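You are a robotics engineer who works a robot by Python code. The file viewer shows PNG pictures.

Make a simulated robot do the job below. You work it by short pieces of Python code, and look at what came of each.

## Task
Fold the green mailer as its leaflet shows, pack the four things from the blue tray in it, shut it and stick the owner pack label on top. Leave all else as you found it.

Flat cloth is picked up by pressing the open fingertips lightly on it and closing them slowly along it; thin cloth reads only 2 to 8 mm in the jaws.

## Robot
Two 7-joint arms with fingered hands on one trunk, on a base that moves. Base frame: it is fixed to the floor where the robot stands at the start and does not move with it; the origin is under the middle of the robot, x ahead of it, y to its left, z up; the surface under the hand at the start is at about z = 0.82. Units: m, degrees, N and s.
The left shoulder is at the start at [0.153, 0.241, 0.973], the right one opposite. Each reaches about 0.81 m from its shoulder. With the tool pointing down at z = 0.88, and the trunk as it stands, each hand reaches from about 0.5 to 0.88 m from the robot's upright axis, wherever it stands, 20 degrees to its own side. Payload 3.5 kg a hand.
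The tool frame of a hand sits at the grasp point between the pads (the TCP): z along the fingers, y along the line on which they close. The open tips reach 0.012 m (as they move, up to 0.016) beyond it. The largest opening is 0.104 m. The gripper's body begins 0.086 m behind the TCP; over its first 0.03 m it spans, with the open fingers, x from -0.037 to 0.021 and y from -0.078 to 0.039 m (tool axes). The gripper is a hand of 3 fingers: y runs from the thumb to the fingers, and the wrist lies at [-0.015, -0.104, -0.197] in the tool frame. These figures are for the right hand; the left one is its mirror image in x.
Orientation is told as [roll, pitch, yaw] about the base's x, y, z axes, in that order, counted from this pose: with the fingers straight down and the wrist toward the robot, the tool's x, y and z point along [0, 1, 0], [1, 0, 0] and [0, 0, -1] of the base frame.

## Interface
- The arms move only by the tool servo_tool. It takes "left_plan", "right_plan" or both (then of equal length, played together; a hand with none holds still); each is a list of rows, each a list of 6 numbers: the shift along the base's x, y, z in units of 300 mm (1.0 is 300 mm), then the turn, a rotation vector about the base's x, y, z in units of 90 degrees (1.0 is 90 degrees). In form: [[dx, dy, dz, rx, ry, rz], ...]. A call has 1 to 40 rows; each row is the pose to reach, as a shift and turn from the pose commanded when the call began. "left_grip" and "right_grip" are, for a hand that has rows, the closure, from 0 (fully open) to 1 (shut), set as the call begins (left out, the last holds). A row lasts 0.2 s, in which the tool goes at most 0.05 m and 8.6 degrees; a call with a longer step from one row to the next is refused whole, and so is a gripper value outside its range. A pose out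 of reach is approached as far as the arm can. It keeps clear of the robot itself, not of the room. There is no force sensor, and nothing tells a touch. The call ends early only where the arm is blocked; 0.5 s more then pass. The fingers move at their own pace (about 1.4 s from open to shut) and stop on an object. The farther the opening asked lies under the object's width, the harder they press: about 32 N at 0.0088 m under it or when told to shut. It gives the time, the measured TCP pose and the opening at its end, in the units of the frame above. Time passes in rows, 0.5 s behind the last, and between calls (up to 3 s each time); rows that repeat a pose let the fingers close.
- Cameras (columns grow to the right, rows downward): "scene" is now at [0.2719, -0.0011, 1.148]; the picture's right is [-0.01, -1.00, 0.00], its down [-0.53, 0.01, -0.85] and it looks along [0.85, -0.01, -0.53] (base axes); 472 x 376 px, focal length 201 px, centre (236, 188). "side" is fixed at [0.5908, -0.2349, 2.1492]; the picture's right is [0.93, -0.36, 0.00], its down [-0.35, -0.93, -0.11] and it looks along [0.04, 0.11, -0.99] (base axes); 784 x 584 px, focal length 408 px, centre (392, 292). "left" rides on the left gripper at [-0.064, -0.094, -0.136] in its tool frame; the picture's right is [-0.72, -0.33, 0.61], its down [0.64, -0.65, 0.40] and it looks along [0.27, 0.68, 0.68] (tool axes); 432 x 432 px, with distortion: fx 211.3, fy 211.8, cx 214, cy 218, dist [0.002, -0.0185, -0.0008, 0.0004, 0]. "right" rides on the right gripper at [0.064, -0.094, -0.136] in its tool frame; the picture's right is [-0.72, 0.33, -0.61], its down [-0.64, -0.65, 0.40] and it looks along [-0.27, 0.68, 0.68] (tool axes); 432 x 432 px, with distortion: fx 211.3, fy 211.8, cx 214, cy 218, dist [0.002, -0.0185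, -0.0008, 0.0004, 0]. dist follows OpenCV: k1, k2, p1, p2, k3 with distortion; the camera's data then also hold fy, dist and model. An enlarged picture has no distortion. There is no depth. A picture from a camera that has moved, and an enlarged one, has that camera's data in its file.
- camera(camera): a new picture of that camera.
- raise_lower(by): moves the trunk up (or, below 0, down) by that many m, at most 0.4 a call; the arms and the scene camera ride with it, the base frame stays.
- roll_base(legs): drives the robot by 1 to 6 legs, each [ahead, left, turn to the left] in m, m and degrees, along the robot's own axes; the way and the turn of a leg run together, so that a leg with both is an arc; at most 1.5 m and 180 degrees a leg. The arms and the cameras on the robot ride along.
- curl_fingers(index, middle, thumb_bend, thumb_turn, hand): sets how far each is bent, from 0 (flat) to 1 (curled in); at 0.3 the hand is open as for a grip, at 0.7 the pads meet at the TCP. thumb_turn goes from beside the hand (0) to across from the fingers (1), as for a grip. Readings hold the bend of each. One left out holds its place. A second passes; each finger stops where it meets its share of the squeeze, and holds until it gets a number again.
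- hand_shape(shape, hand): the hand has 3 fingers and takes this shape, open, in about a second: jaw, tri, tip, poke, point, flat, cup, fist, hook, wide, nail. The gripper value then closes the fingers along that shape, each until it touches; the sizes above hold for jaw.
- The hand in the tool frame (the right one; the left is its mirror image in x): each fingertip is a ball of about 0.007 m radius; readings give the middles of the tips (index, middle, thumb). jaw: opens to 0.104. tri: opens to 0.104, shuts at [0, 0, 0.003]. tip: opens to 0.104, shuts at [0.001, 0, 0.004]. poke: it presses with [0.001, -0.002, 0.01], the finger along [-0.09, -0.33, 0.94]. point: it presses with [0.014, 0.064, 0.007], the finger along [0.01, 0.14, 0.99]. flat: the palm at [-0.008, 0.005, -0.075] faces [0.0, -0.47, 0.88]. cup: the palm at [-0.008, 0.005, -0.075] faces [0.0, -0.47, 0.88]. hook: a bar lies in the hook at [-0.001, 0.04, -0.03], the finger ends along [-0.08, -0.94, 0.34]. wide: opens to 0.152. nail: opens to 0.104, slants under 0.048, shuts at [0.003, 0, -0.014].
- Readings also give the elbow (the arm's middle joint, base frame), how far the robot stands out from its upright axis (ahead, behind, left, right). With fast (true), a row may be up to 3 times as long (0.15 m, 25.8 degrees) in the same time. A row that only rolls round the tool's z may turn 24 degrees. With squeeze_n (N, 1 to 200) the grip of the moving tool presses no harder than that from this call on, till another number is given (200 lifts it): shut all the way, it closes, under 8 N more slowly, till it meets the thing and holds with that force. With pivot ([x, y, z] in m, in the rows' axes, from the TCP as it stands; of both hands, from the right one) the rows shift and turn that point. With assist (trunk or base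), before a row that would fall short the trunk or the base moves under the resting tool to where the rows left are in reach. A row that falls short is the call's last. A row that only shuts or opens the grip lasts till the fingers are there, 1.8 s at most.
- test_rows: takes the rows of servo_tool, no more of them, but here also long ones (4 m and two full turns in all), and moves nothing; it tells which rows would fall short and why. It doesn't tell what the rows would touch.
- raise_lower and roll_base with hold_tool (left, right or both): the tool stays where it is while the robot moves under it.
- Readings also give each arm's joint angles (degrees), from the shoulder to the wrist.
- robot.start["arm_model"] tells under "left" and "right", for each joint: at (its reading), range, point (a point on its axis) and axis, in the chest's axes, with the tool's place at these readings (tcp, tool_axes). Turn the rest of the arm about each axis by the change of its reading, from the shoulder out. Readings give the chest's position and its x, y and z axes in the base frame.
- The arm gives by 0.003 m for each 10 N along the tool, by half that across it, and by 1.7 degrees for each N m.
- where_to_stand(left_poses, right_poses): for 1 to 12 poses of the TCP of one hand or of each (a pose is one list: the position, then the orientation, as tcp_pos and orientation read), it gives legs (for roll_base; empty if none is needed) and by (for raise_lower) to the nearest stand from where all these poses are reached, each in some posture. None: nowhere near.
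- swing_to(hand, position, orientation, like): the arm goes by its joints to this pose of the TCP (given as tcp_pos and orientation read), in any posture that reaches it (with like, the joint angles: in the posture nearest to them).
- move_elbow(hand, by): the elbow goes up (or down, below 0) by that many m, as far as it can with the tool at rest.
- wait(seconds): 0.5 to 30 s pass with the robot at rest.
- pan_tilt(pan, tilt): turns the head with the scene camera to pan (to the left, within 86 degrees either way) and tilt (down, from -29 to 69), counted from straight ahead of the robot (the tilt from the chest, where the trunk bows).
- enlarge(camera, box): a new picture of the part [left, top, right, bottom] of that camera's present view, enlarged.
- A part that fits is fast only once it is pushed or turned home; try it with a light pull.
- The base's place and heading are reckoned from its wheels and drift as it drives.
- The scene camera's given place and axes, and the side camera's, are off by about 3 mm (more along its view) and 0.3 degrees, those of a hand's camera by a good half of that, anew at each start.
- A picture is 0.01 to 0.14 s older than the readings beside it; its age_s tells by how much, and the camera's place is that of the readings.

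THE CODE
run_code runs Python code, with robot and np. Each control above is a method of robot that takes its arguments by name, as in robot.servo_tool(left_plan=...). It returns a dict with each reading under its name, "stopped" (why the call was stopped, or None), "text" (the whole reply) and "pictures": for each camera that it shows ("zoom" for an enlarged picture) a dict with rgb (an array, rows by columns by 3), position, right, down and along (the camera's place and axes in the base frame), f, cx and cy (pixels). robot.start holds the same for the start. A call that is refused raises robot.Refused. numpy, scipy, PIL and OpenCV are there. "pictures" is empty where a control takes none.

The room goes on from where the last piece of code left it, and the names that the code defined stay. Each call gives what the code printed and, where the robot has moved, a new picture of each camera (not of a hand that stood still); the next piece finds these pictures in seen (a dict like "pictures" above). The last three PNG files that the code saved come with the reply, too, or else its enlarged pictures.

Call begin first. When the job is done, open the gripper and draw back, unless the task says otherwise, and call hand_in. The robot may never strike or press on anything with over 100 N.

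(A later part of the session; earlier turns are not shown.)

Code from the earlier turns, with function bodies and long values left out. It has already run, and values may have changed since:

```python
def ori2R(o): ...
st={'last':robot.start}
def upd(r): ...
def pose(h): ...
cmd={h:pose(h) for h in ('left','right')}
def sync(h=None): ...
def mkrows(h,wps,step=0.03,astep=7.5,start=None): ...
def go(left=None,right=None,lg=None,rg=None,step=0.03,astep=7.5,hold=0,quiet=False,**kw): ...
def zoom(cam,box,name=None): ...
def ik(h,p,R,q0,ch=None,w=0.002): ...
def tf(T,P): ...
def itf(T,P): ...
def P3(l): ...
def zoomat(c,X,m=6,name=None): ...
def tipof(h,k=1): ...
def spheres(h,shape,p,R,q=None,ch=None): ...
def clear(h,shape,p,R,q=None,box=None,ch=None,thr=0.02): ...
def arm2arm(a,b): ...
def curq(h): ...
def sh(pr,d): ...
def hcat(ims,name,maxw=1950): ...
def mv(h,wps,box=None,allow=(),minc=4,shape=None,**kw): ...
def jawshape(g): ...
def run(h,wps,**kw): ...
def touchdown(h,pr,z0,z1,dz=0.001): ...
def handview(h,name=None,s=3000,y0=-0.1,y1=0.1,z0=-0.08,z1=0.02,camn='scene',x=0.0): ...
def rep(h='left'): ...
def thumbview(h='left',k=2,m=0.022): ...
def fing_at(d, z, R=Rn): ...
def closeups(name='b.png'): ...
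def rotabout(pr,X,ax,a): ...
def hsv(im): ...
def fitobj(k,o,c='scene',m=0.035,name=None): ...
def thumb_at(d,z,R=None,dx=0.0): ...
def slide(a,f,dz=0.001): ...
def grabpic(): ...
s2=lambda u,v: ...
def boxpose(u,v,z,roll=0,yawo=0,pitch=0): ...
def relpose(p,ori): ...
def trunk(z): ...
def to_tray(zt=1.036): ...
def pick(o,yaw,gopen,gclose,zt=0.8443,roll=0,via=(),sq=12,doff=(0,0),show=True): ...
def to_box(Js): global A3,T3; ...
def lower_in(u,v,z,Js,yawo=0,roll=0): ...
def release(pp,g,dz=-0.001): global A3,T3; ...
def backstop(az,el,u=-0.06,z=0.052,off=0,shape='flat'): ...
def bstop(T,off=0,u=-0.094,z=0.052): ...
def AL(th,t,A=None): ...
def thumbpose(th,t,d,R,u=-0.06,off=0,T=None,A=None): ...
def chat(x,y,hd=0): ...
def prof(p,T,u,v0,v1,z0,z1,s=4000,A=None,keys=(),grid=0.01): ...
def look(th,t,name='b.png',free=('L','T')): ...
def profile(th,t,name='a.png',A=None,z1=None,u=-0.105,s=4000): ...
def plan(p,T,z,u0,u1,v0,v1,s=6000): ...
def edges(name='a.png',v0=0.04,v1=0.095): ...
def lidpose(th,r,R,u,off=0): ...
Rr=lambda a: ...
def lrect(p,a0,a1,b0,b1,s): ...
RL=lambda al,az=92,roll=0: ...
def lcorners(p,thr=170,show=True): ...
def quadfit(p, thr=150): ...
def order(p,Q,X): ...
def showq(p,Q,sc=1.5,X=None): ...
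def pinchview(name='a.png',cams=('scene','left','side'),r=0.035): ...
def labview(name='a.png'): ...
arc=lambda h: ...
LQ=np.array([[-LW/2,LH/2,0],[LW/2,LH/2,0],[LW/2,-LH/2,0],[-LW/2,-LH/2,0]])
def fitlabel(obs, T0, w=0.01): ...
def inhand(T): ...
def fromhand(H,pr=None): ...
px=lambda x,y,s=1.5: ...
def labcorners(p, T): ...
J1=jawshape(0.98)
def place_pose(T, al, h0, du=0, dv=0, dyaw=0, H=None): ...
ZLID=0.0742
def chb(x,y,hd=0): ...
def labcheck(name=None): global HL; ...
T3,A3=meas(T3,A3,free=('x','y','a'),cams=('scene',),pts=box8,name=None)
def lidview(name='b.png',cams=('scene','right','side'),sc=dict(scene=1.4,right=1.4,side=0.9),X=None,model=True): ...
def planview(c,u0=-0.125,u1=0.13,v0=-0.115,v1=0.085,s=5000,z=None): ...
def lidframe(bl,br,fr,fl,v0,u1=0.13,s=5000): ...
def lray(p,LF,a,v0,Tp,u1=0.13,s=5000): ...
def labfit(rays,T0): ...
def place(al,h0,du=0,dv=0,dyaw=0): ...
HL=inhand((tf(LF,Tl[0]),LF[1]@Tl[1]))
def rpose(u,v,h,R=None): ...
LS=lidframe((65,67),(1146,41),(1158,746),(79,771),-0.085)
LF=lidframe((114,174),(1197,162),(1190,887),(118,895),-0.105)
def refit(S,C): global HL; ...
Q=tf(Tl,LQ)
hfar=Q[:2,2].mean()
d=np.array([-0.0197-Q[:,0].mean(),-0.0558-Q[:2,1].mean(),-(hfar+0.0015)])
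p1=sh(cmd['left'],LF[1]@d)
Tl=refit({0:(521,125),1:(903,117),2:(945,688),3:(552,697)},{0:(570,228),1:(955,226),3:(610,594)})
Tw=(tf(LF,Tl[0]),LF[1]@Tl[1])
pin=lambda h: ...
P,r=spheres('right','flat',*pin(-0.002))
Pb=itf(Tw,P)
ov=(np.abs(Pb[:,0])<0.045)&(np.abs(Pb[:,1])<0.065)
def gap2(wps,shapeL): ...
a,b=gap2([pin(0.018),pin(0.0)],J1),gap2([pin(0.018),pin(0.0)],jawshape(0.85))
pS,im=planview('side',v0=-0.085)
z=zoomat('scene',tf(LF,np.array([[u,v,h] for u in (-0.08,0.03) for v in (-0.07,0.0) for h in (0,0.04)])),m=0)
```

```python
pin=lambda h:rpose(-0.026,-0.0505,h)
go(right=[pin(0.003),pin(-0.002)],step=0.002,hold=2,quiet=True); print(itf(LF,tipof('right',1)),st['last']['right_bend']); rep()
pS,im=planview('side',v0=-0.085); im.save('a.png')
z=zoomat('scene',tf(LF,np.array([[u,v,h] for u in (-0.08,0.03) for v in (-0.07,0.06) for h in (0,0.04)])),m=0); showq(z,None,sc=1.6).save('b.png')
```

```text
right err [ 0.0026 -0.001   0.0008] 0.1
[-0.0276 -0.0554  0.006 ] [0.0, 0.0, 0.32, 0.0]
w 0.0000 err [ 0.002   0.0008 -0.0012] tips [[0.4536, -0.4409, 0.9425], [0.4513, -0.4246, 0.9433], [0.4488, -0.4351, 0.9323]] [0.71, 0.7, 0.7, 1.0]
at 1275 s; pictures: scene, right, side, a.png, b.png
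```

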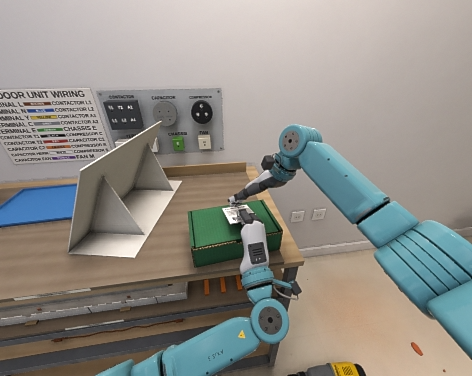

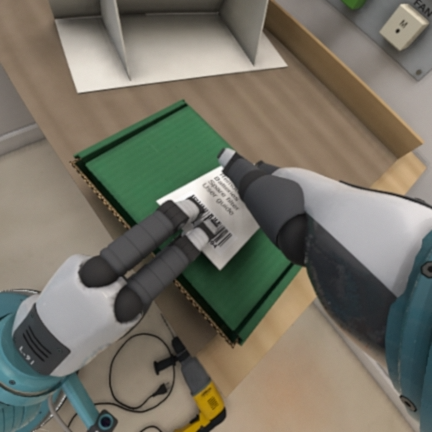

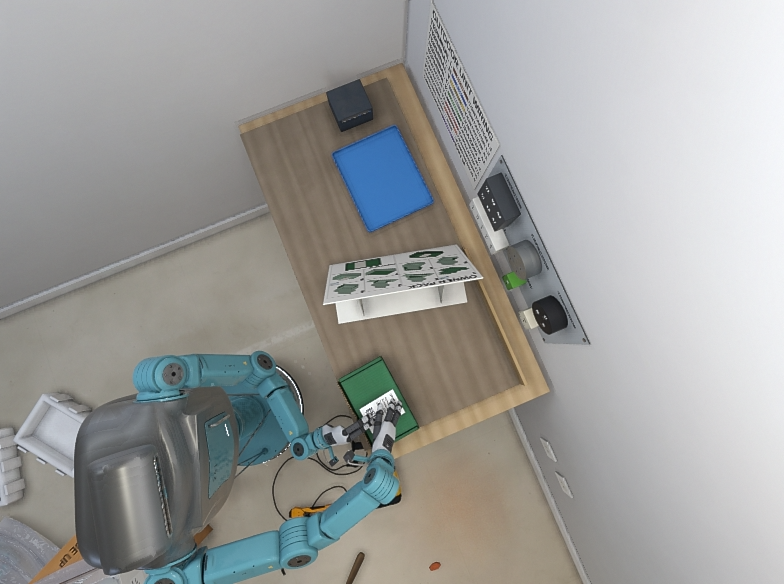

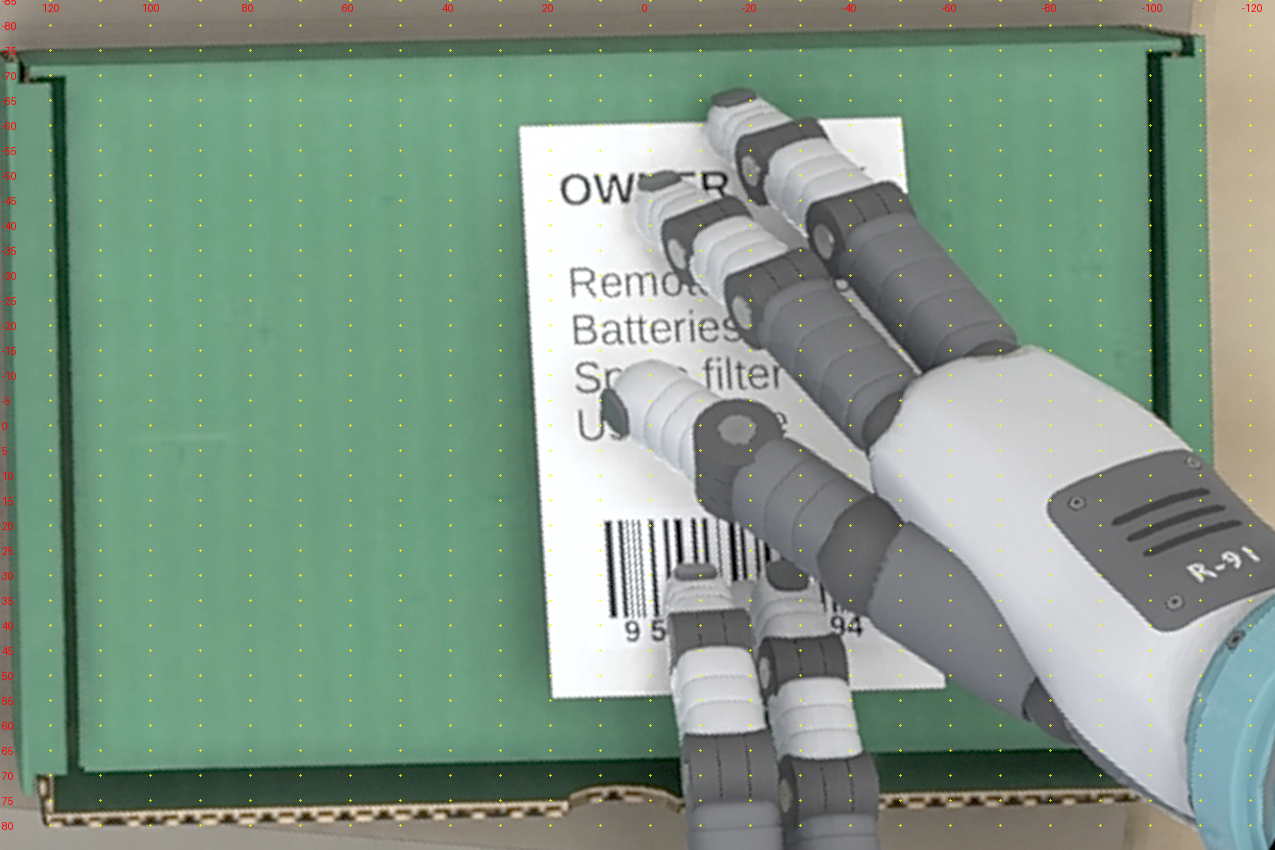

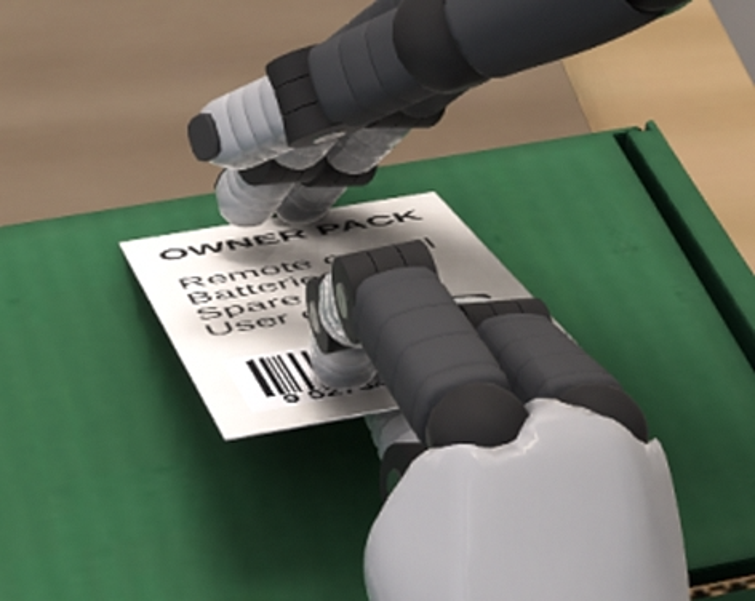

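```python
go(right=[pin(0.011)],step=0.003,hold=1,quiet=True)
pin=lambda h:rpose(-0.024,-0.0435,h)
go(right=[pin(0.012)],step=0.004,hold=1,quiet=True); print(itf(LF,tipof('right',1)))
go(right=[pin(0.004),pin(0.0)],step=0.002,hold=2,quiet=True); print(itf(LF,tipof('right',1)),itf(LF,tipof('right',0)),st['last']['right_bend']); rep()
pS,im=planview('side',v0=-0.085); im.save('a.png')
z=zoomat('scene',tf(LF,np.array([[u,v,h] for u in (-0.08,0.03) for v in (-0.07,0.06) for h in (0,0.04)])),m=0); showq(z,None,sc=1.6).save('b.png')
```

```text
[-0.0241 -0.043   0.0172]
[-0.0235 -0.0452  0.0105] [-0.0068 -0.0323  0.0236] [0.0, 0.0, 0.32, 0.0]
w 0.0000 err [ 0.0019  0.0009 -0.0014] tips [[0.4535, -0.4408, 0.9423], [0.4512, -0.4245, 0.9431], [0.4487, -0.435, 0.9321]] [0.71, 0.7, 0.7, 1.0]
at 1278 s; pictures: scene, right, side, a.png, b.png
```

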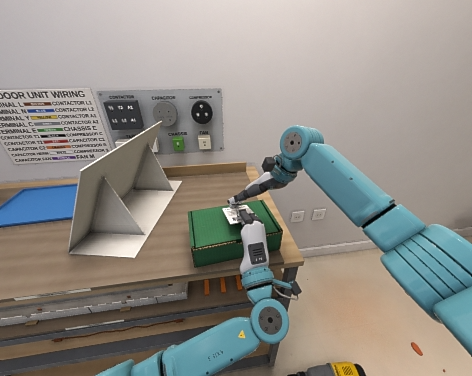

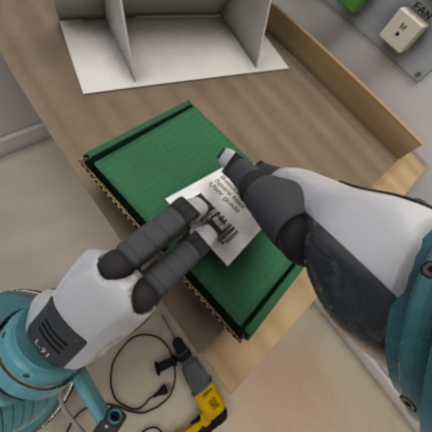

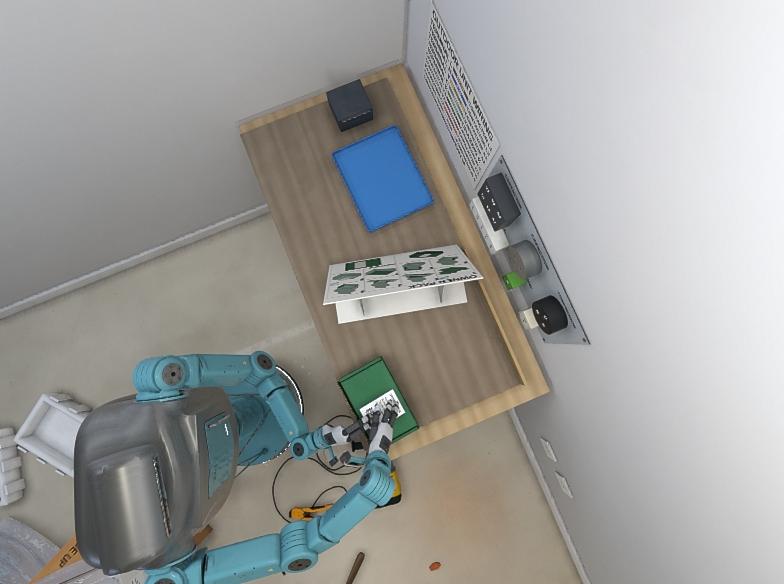

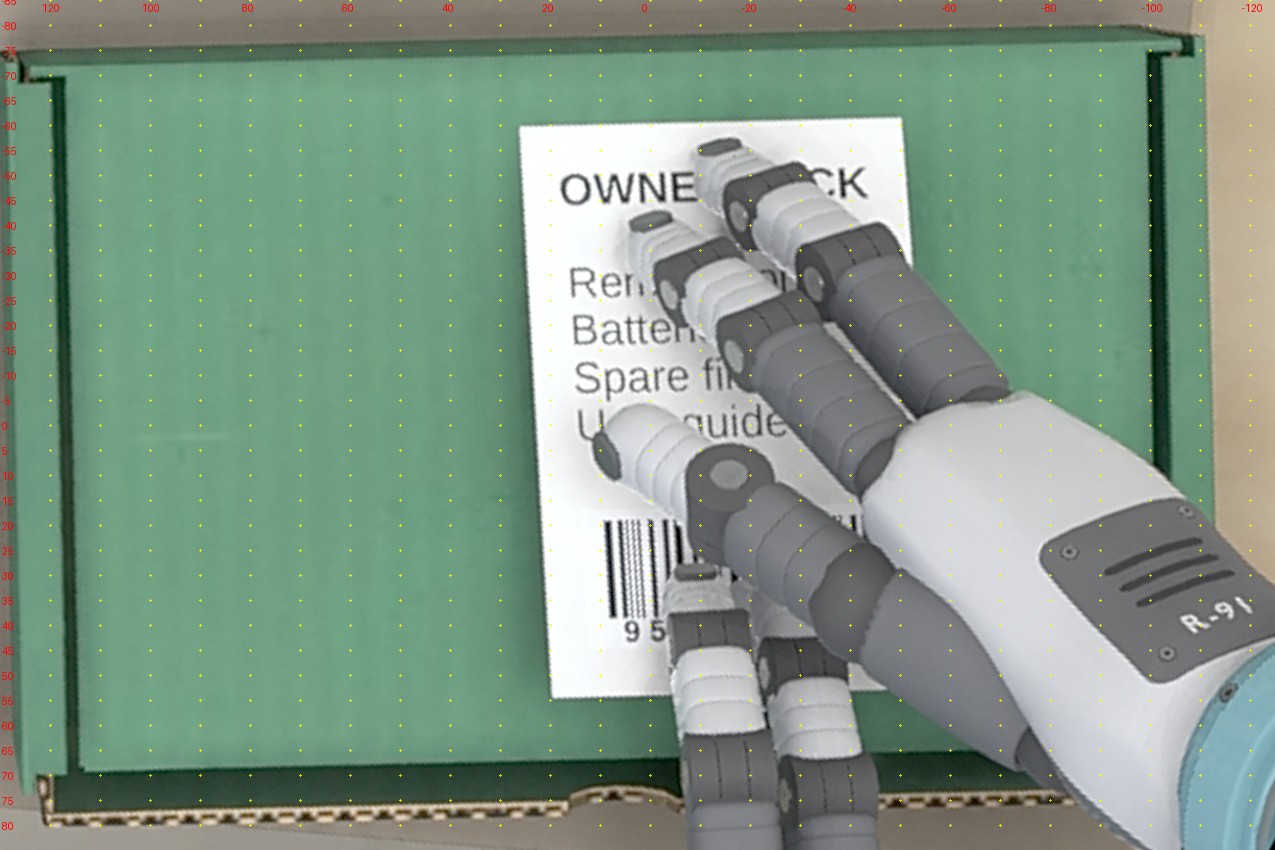

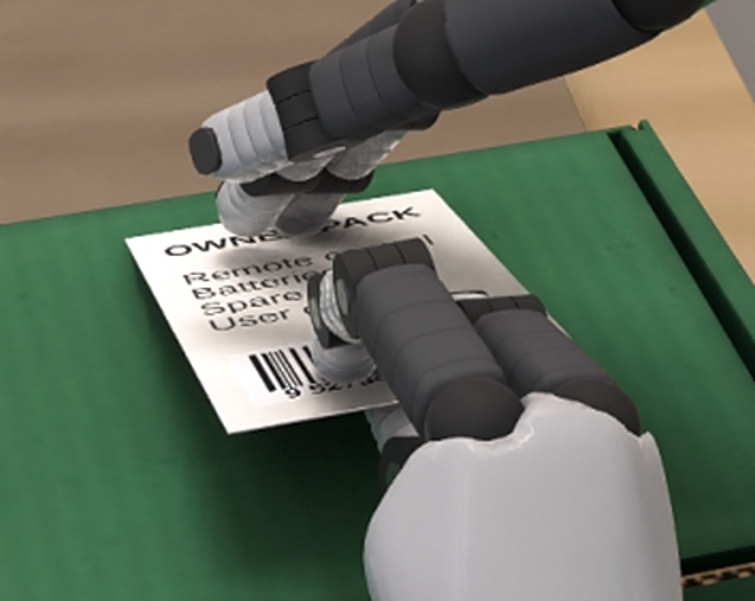

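```python
go(left=[cmd['left']],lg=0.93,hold=4,quiet=True); rep(); print(st['last']['left_fingertips'])
def both(name='a.png'):
    global pS
    pS,im=planview('side',v0=-0.085,u0=-0.085,u1=0.05,s=4000)
    z=zoomat('right',tf(LF,np.array([[u,v,h] for u in (-0.07,0.03) for v in (-0.06,0.085) for h in (0,0.04)])),m=0)
    l=zoom('left',[160,190,300,330])
    hcat([im,showq(z,None,sc=1.5),showq(l,None,sc=1.5)],name)
both()
```

```text
left err [ 0.0019  0.001  -0.0013] 0.1
w 0.0083 err [ 0.0019  0.001  -0.0013] tips [[0.4543, -0.4412, 0.9447], [0.4514, -0.4245, 0.947], [0.4482, -0.436, 0.9281]] [0.69, 0.68, 0.67, 1.0]
[[-0.0064, 0.0086, 0.0036], [0.0105, 0.0103, 0.0024], [-0.0009, -0.0089, 0.0018]]
at 1280 s; pictures: scene, left, side, a.png
```

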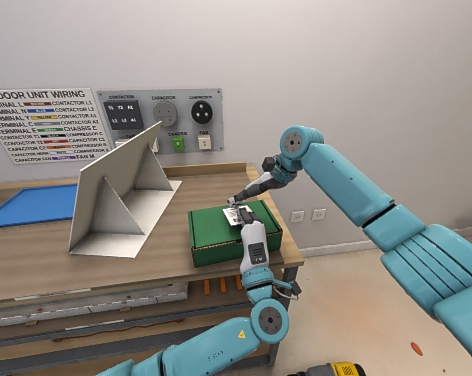

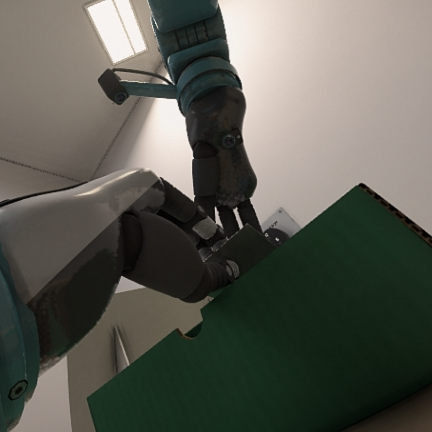

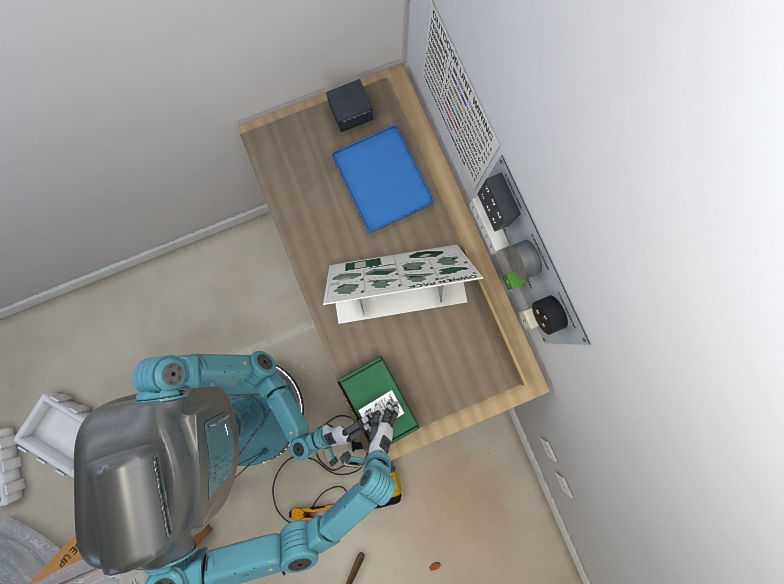

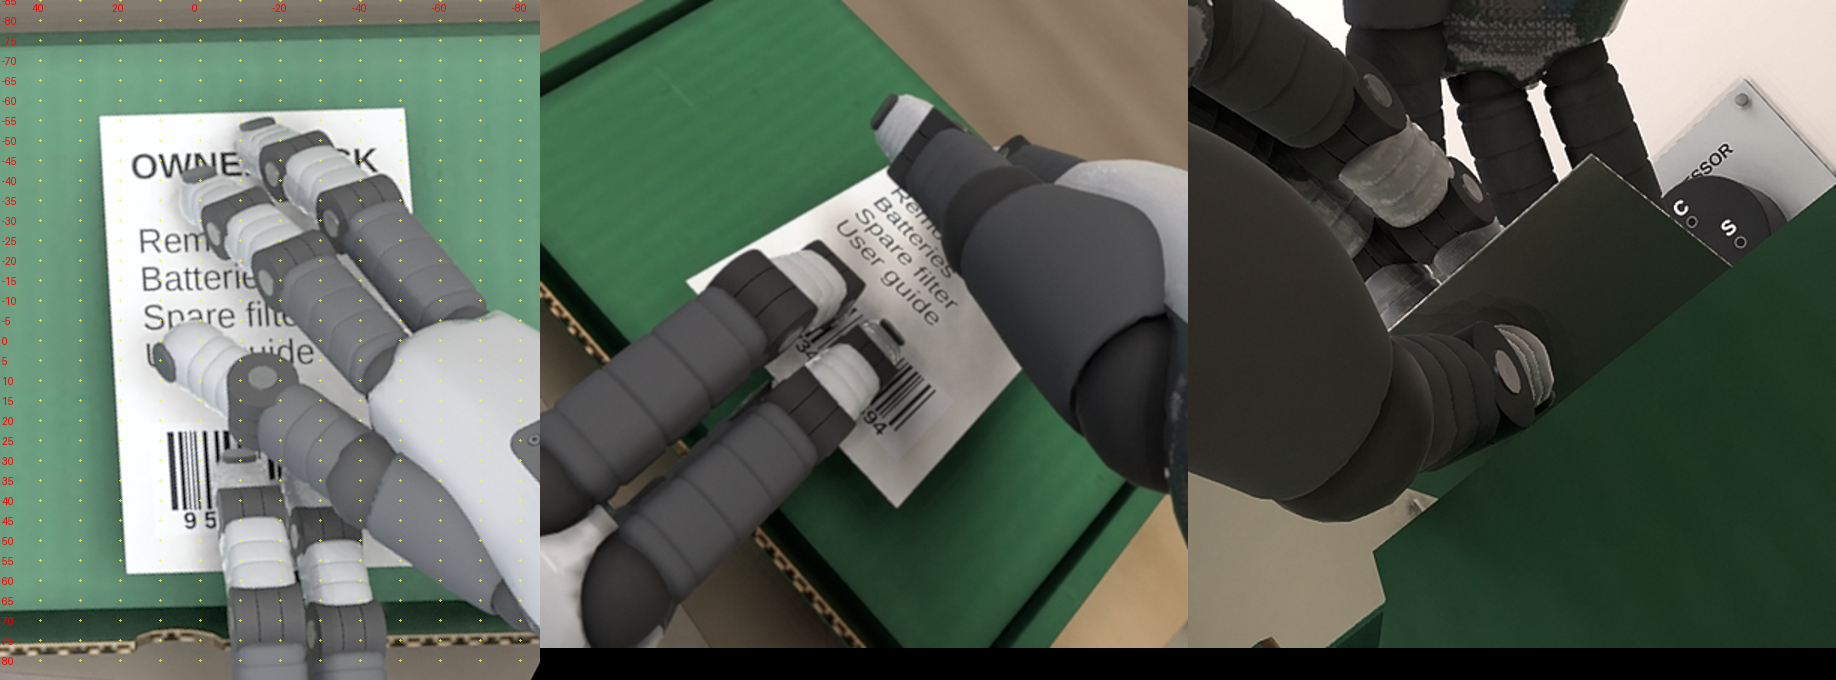

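```python
pin=lambda h,du=0,dv=0:rpose(-0.024+du,-0.0435+dv,h)
go(right=[pin(-0.0005,0.0015,-0.003)],step=0.001,hold=2,quiet=True); print(itf(LF,tipof('right',1)))
both(); pS,im=planview('side',v0=-0.085); im.save('b.png')
```

```text
right err [ 0.0024 -0.0002  0.0029] 0.5
[-0.0229 -0.0488  0.0094]
at 1282 s; pictures: scene, right, side, a.png, b.png
```

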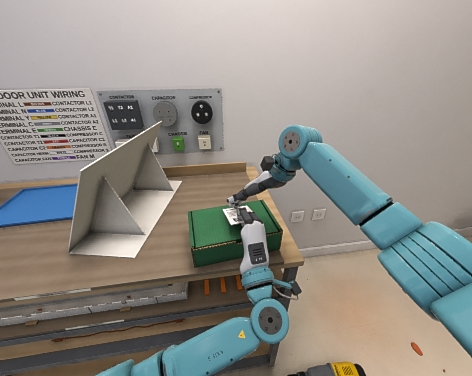

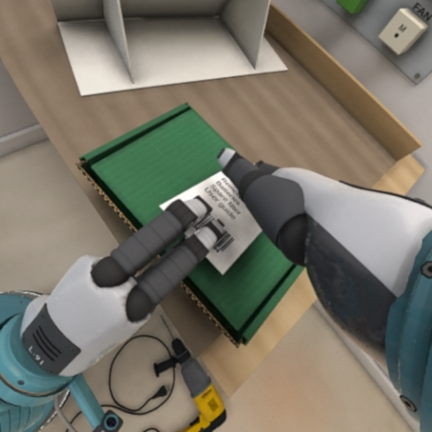

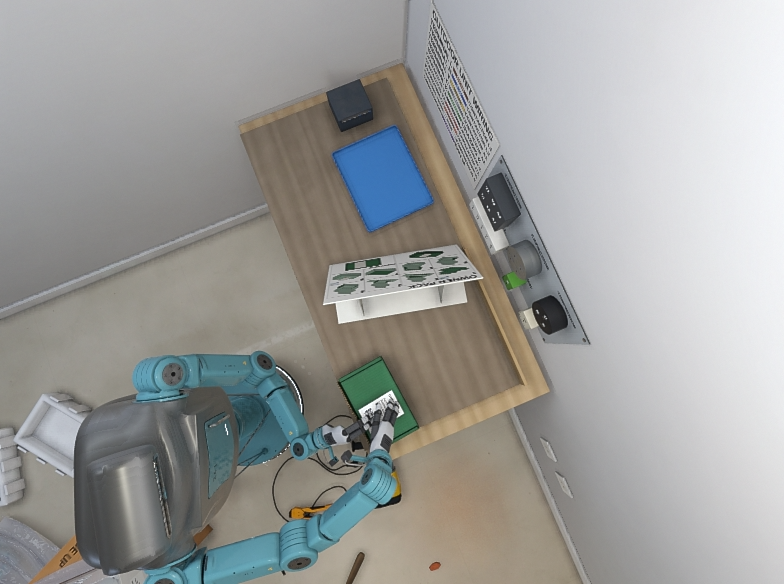

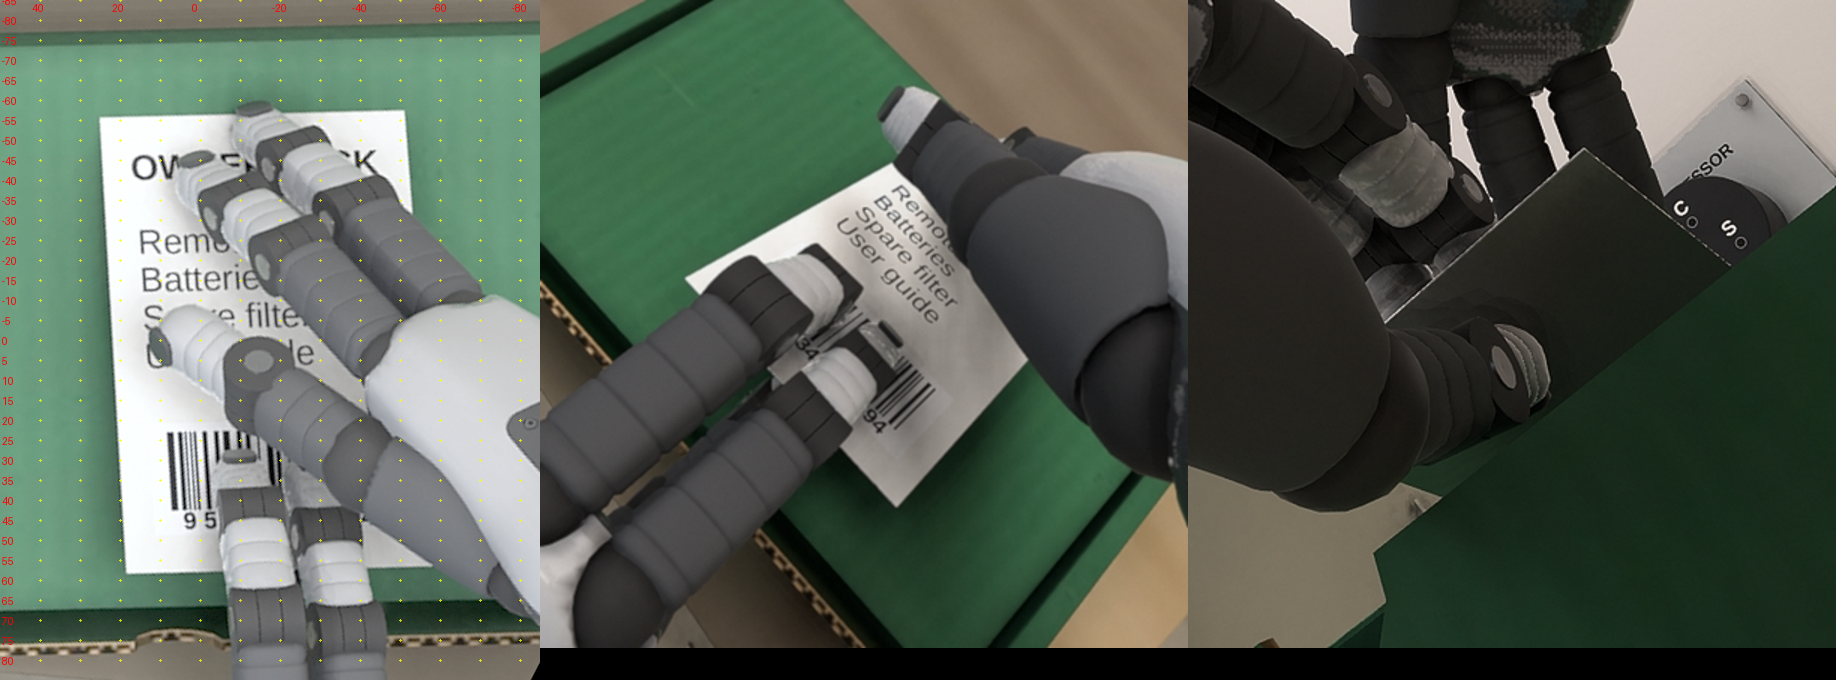

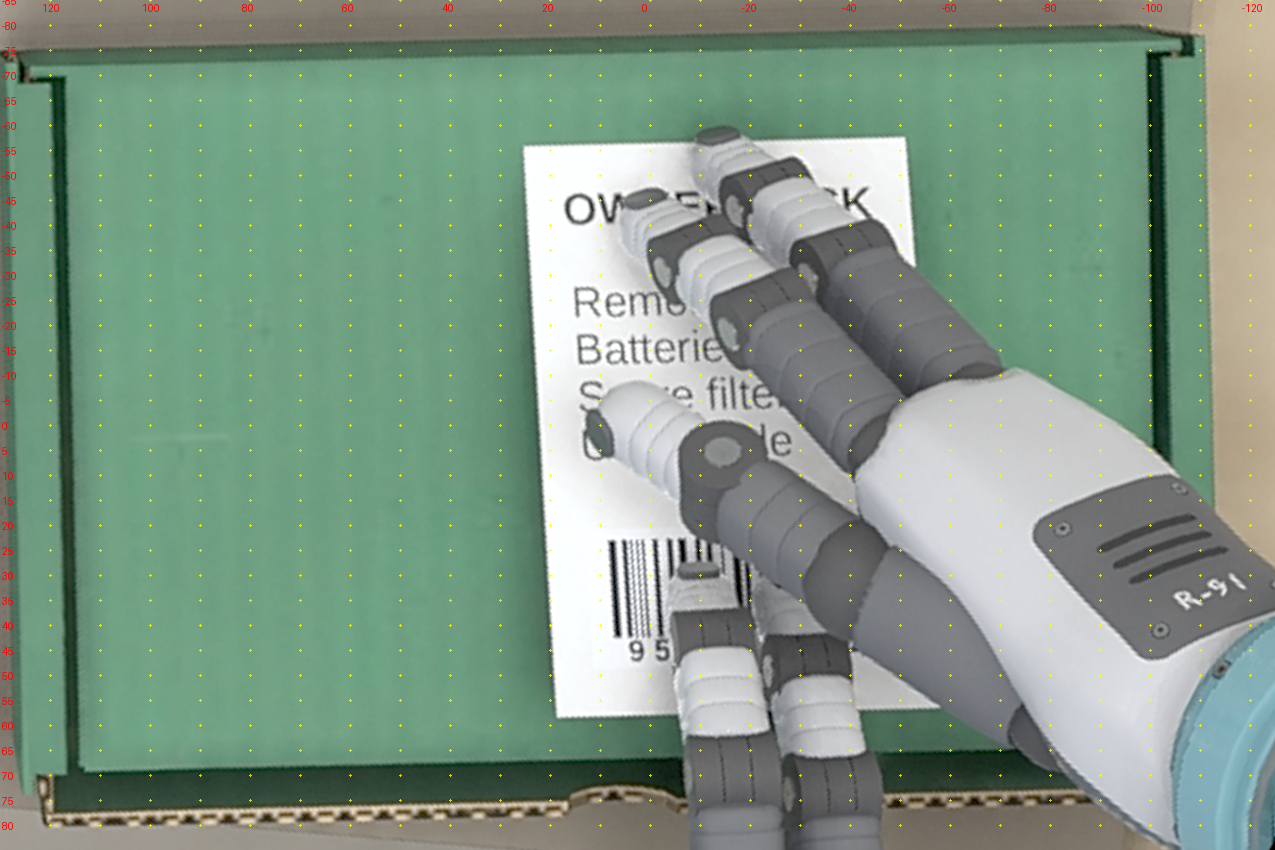

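```python
def labside(show='b.png'):
    p,im=planview('side',v0=-0.085); 
    if show: im.save(show)
    return im
go(right=[rpose(-0.023,-0.044,0.012),rpose(-0.023,-0.034,0.014)],step=0.004,hold=1,quiet=True); print(itf(LF,tipof('right',1)),cmd['right'][0]-pose('right')[0])
go(right=[rpose(-0.023,-0.034,0.007),rpose(-0.0225,-0.036,0.002),rpose(-0.022,-0.040,0.0005)],step=0.004,quiet=True); print(itf(LF,tipof('right',1)),itf(LF,tipof('right',0)))
labside('a.png'); upd(robot.wait(seconds=1.5)); labside('b.png'); print(itf(LF,tipof('right',1)))
```

```text
[-0.0243 -0.0341  0.0195] [-0.0007  0.0013  0.0008]
[-0.0204 -0.0403  0.009 ] [-0.0045 -0.0285  0.0246]
[-0.0215 -0.042   0.009 ]
at 1287 s; pictures: scene, right, side, a.png, b.png
```

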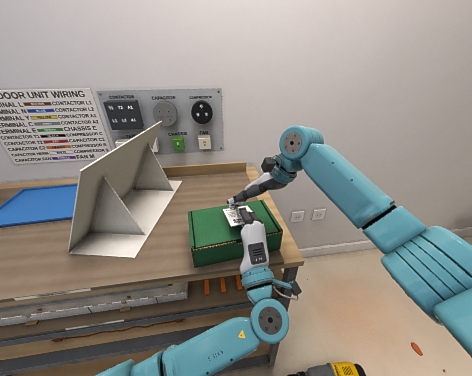

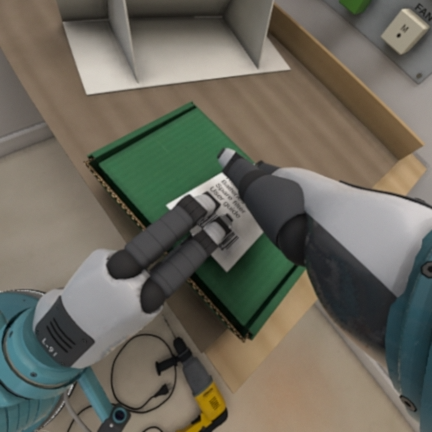

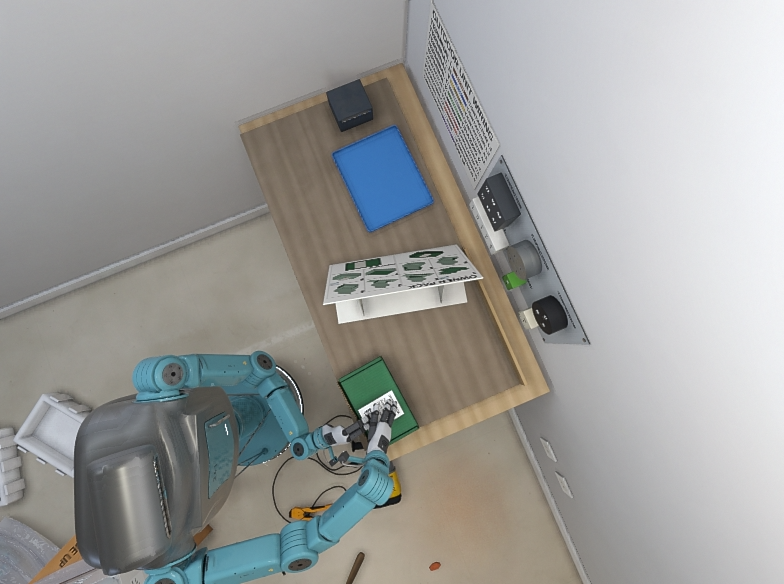

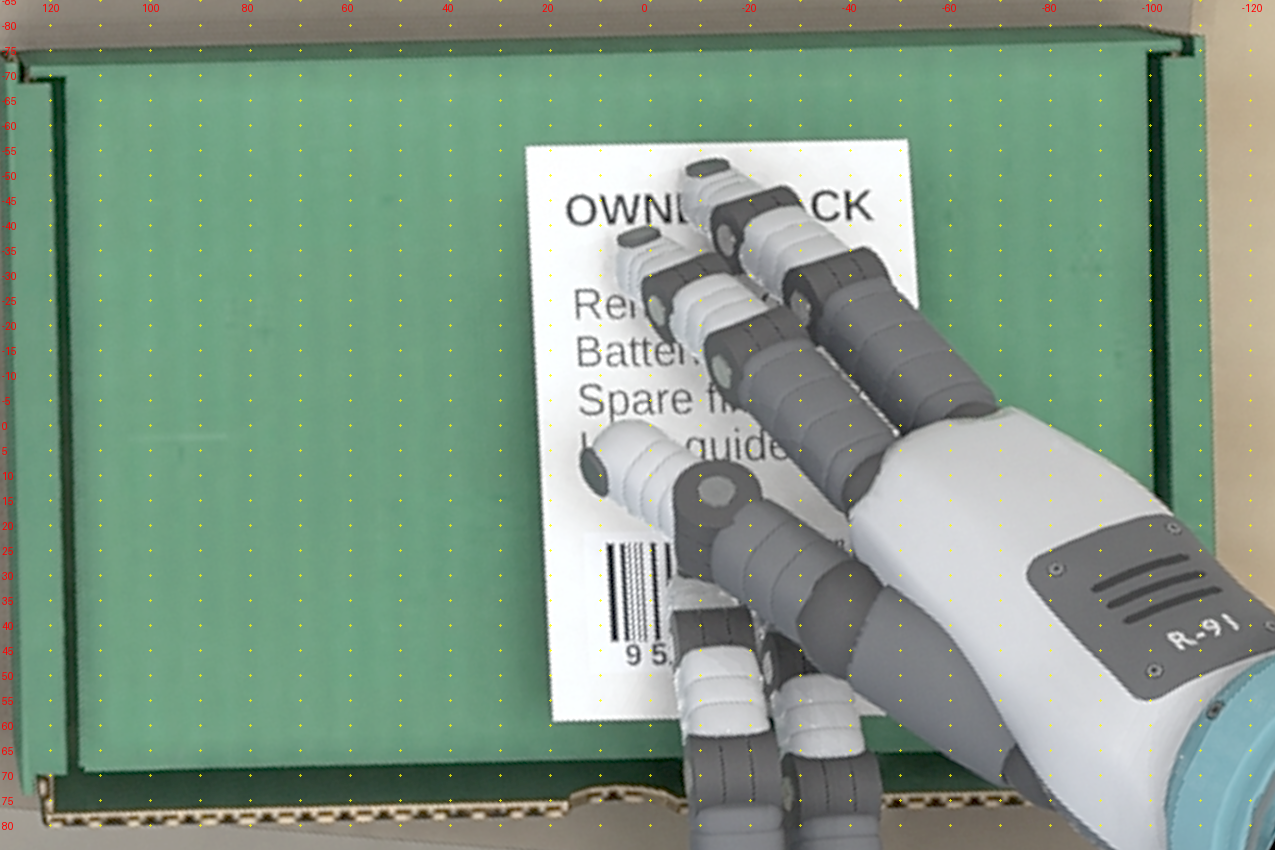

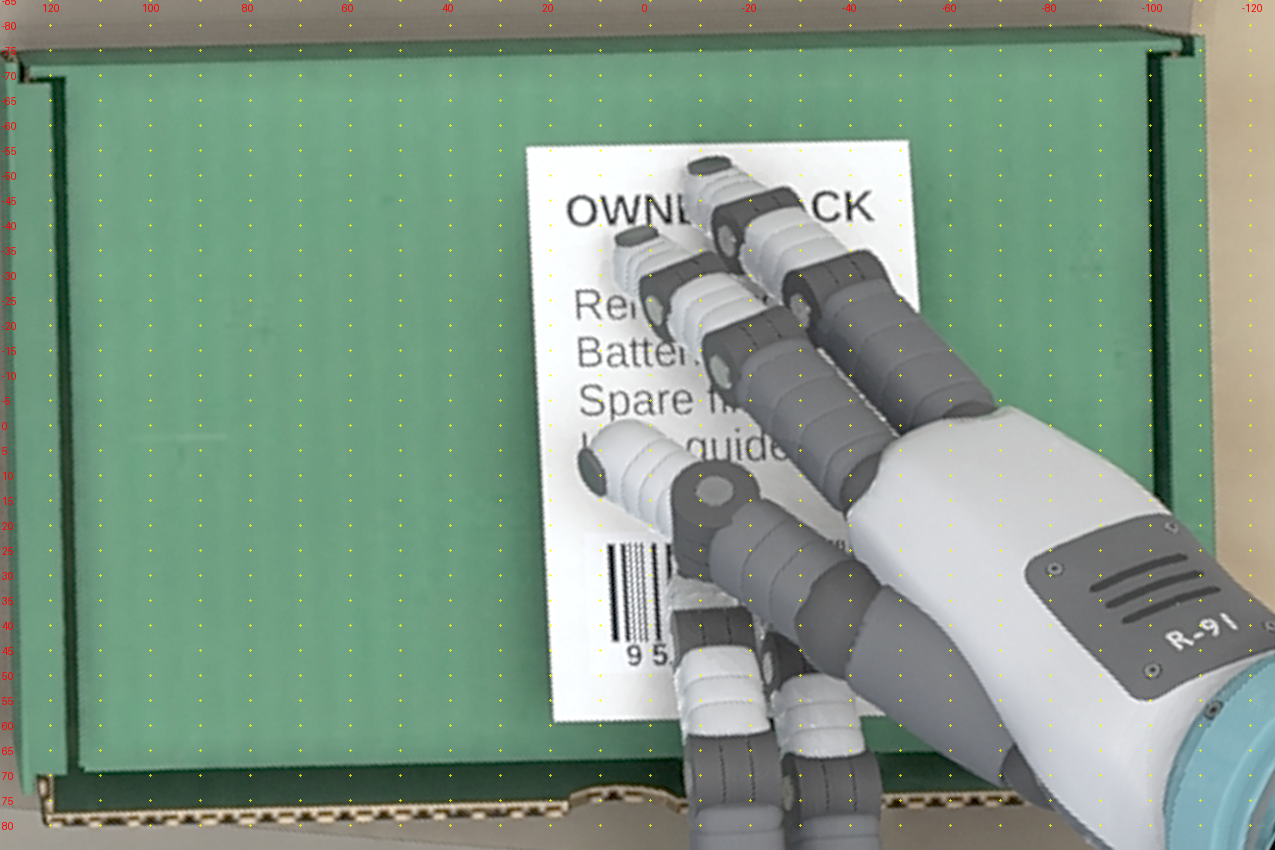

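```python
def labpx(im):
    g=np.asarray(im).astype(np.uint8); M=(g.min(2)>225).astype(np.uint8); M[:,:500]=0; M[:,990:]=0
    out={}
    # far edge from the columns near both corners, left edge from rows
    for n,xs in (('farL',range(540,600)),('farR',range(840,895))): out[n]=np.median([np.argmax(M[60:300,x])+60 for x in xs])
    for n,ys in (('leftFar',range(165,200)),('leftNear',range(640,680))): out[n]=np.median([np.argmax(M[y,500:600])+500 for y in ys])
    out['nearL']=np.median([760-np.argmax(M[600:760,x][::-1]) for x in range(570,640)])
    f=lambda x,y:itf(LS,tf(T3,[0.13-x/5000,-0.085+y/5000,ZLID]))*1000
    print('far edge v %.1f / %.1f, left edge u %.1f (far) %.1f (near), near edge v %.1f'%(f(570,out['farL'])[1],f(867,out['farR'])[1],f(out['leftFar'],182)[0],f(out['leftNear'],660)[0],f(605,out['nearL'])[1])); return out
go(right=[rpose(-0.024,-0.042,0.02),rpose(-0.09,-0.05,0.022)],step=0.008,quiet=True)
labpx(labside(None))
go(left=[cmd['left']],lg=1.0,hold=4,squeeze_n=8,quiet=True); rep(); labpx(labside(None))
go(left=[sh(cmd['left'],LF[1]@[0.0012,-0.0036,0.0])],step=0.001,hold=2,quiet=True); rep(); labpx(labside('a.png'));
```

```text
far edge v -47.2 / -47.0, left edge u 12.9 (far) 10.0 (near), near edge v 67.0
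left err [ 0.0021  0.0009 -0.0013] 0.2
w 0.0006 err [ 0.0021  0.0009 -0.0013] tips [[0.4533, -0.4407, 0.9399], [0.4509, -0.4247, 0.9424], [0.4492, -0.4357, 0.9307]] [0.71, 0.7, 0.69, 1.0]
far edge v -47.7 / -47.0, left edge u 13.3 (far) 9.2 (near), near edge v 67.3
w 0.0005 err [ 0.0006  0.0011 -0.001 ] tips [[0.4552, -0.4389, 0.9402], [0.4528, -0.4229, 0.9427], [0.4509, -0.4337, 0.93]] [0.71, 0.7, 0.69, 1.0]
far edge v -51.0 / -50.2, left edge u 14.7 (far) 11.2 (near), near edge v 64.2
at 1293 s; pictures: scene, right, left, side, a.png
```

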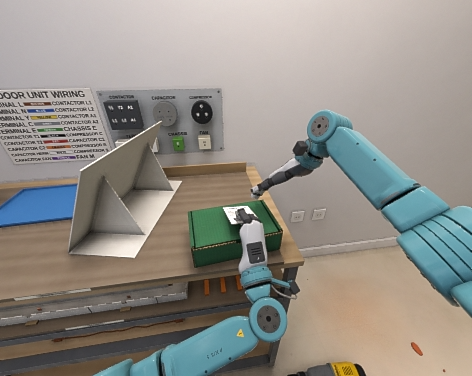

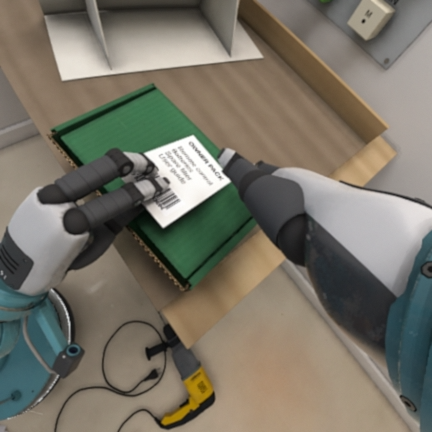

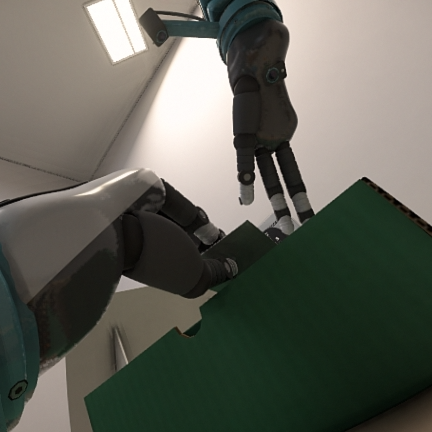

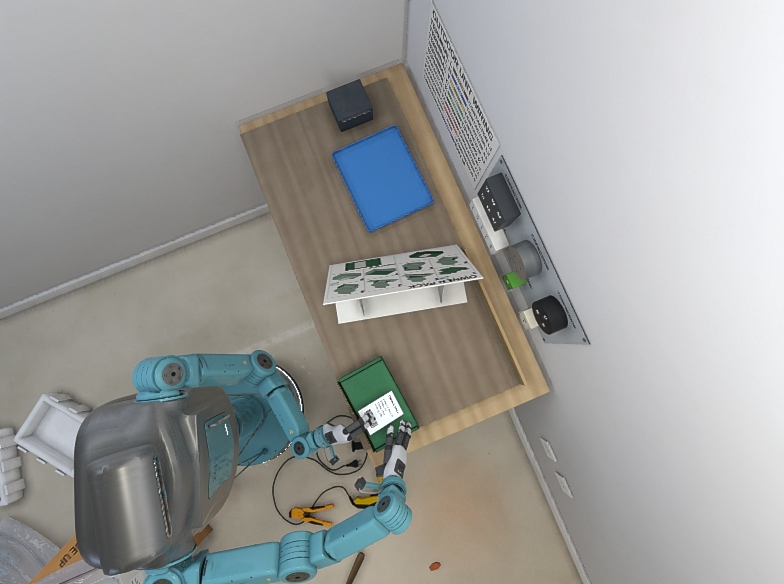

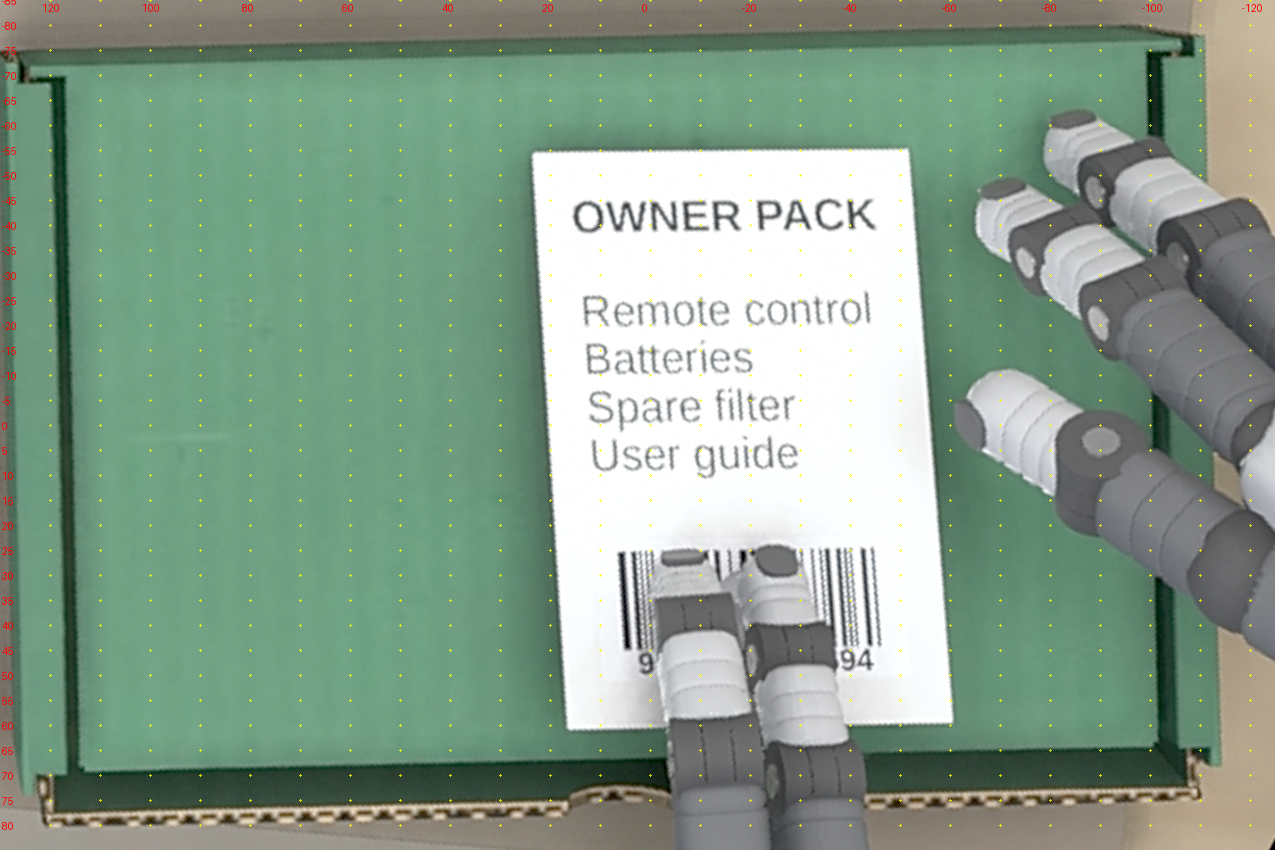

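```python
RJ=ori2R([14,-6,24]); pj=(tf(LF,[-0.15,-0.02,0.08]),RJ)
def gap2(wps,shapeL,shapeR):
    Sl=spheres('left',shapeL,*pose('left'),curq('left')); q=curq('right'); m=999
    for p,R in mkrows('right',wps,0.01,5):
        q,e=ik('right',p,R,q); m=min(m,arm2arm(Sl,spheres('right',shapeR,p,R,q)))
    return m
print(gap2([pj],J1,'flat'),gap2([pj],J1,'jaw'),clear('right','jaw',*pj,box=(T3,A3),thr=0.08))
mv('right',[sh(cmd['right'],[0,-0.02,0.03]),pj],shape='flat',box=(T3,A3),minc=12)
upd(robot.hand_shape(shape='jaw',hand='right')); sync('right')
go(right=[cmd['right']],rg=1.0,hold=8,squeeze_n=25,quiet=True); print(st['last']['right_fingertips'],st['last']['right_grip_width']); rep()
pS,im=planview('side',v0=-0.085); im.save('a.png'); labpx(im)
pC,im=planview('scene',v0=-0.105); im.save('b.png')
```

```text
66 56 {'B': 78, 'Sm': 77, 'Rm': 78, 'Im': 80}
right clear {} arms 36 reach True
[[0.0053, 0.0014, 0.0027], [-0.0092, 0.0037, 0.0036], [-0.0016, -0.0001, 0.0006]] 0.0
w 0.0000 err [ 0.0013  0.0012 -0.0013] tips [[0.455, -0.439, 0.9385], [0.4547, -0.4226, 0.943], [0.4516, -0.4335, 0.9297]] [0.71, 0.7, 0.71, 1.0]
far edge v -53.0 / -51.0, left edge u 13.3 (far) 11.2 (near), near edge v 62.8
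at 1301 s; pictures: scene, right, side, a.png, b.png
```

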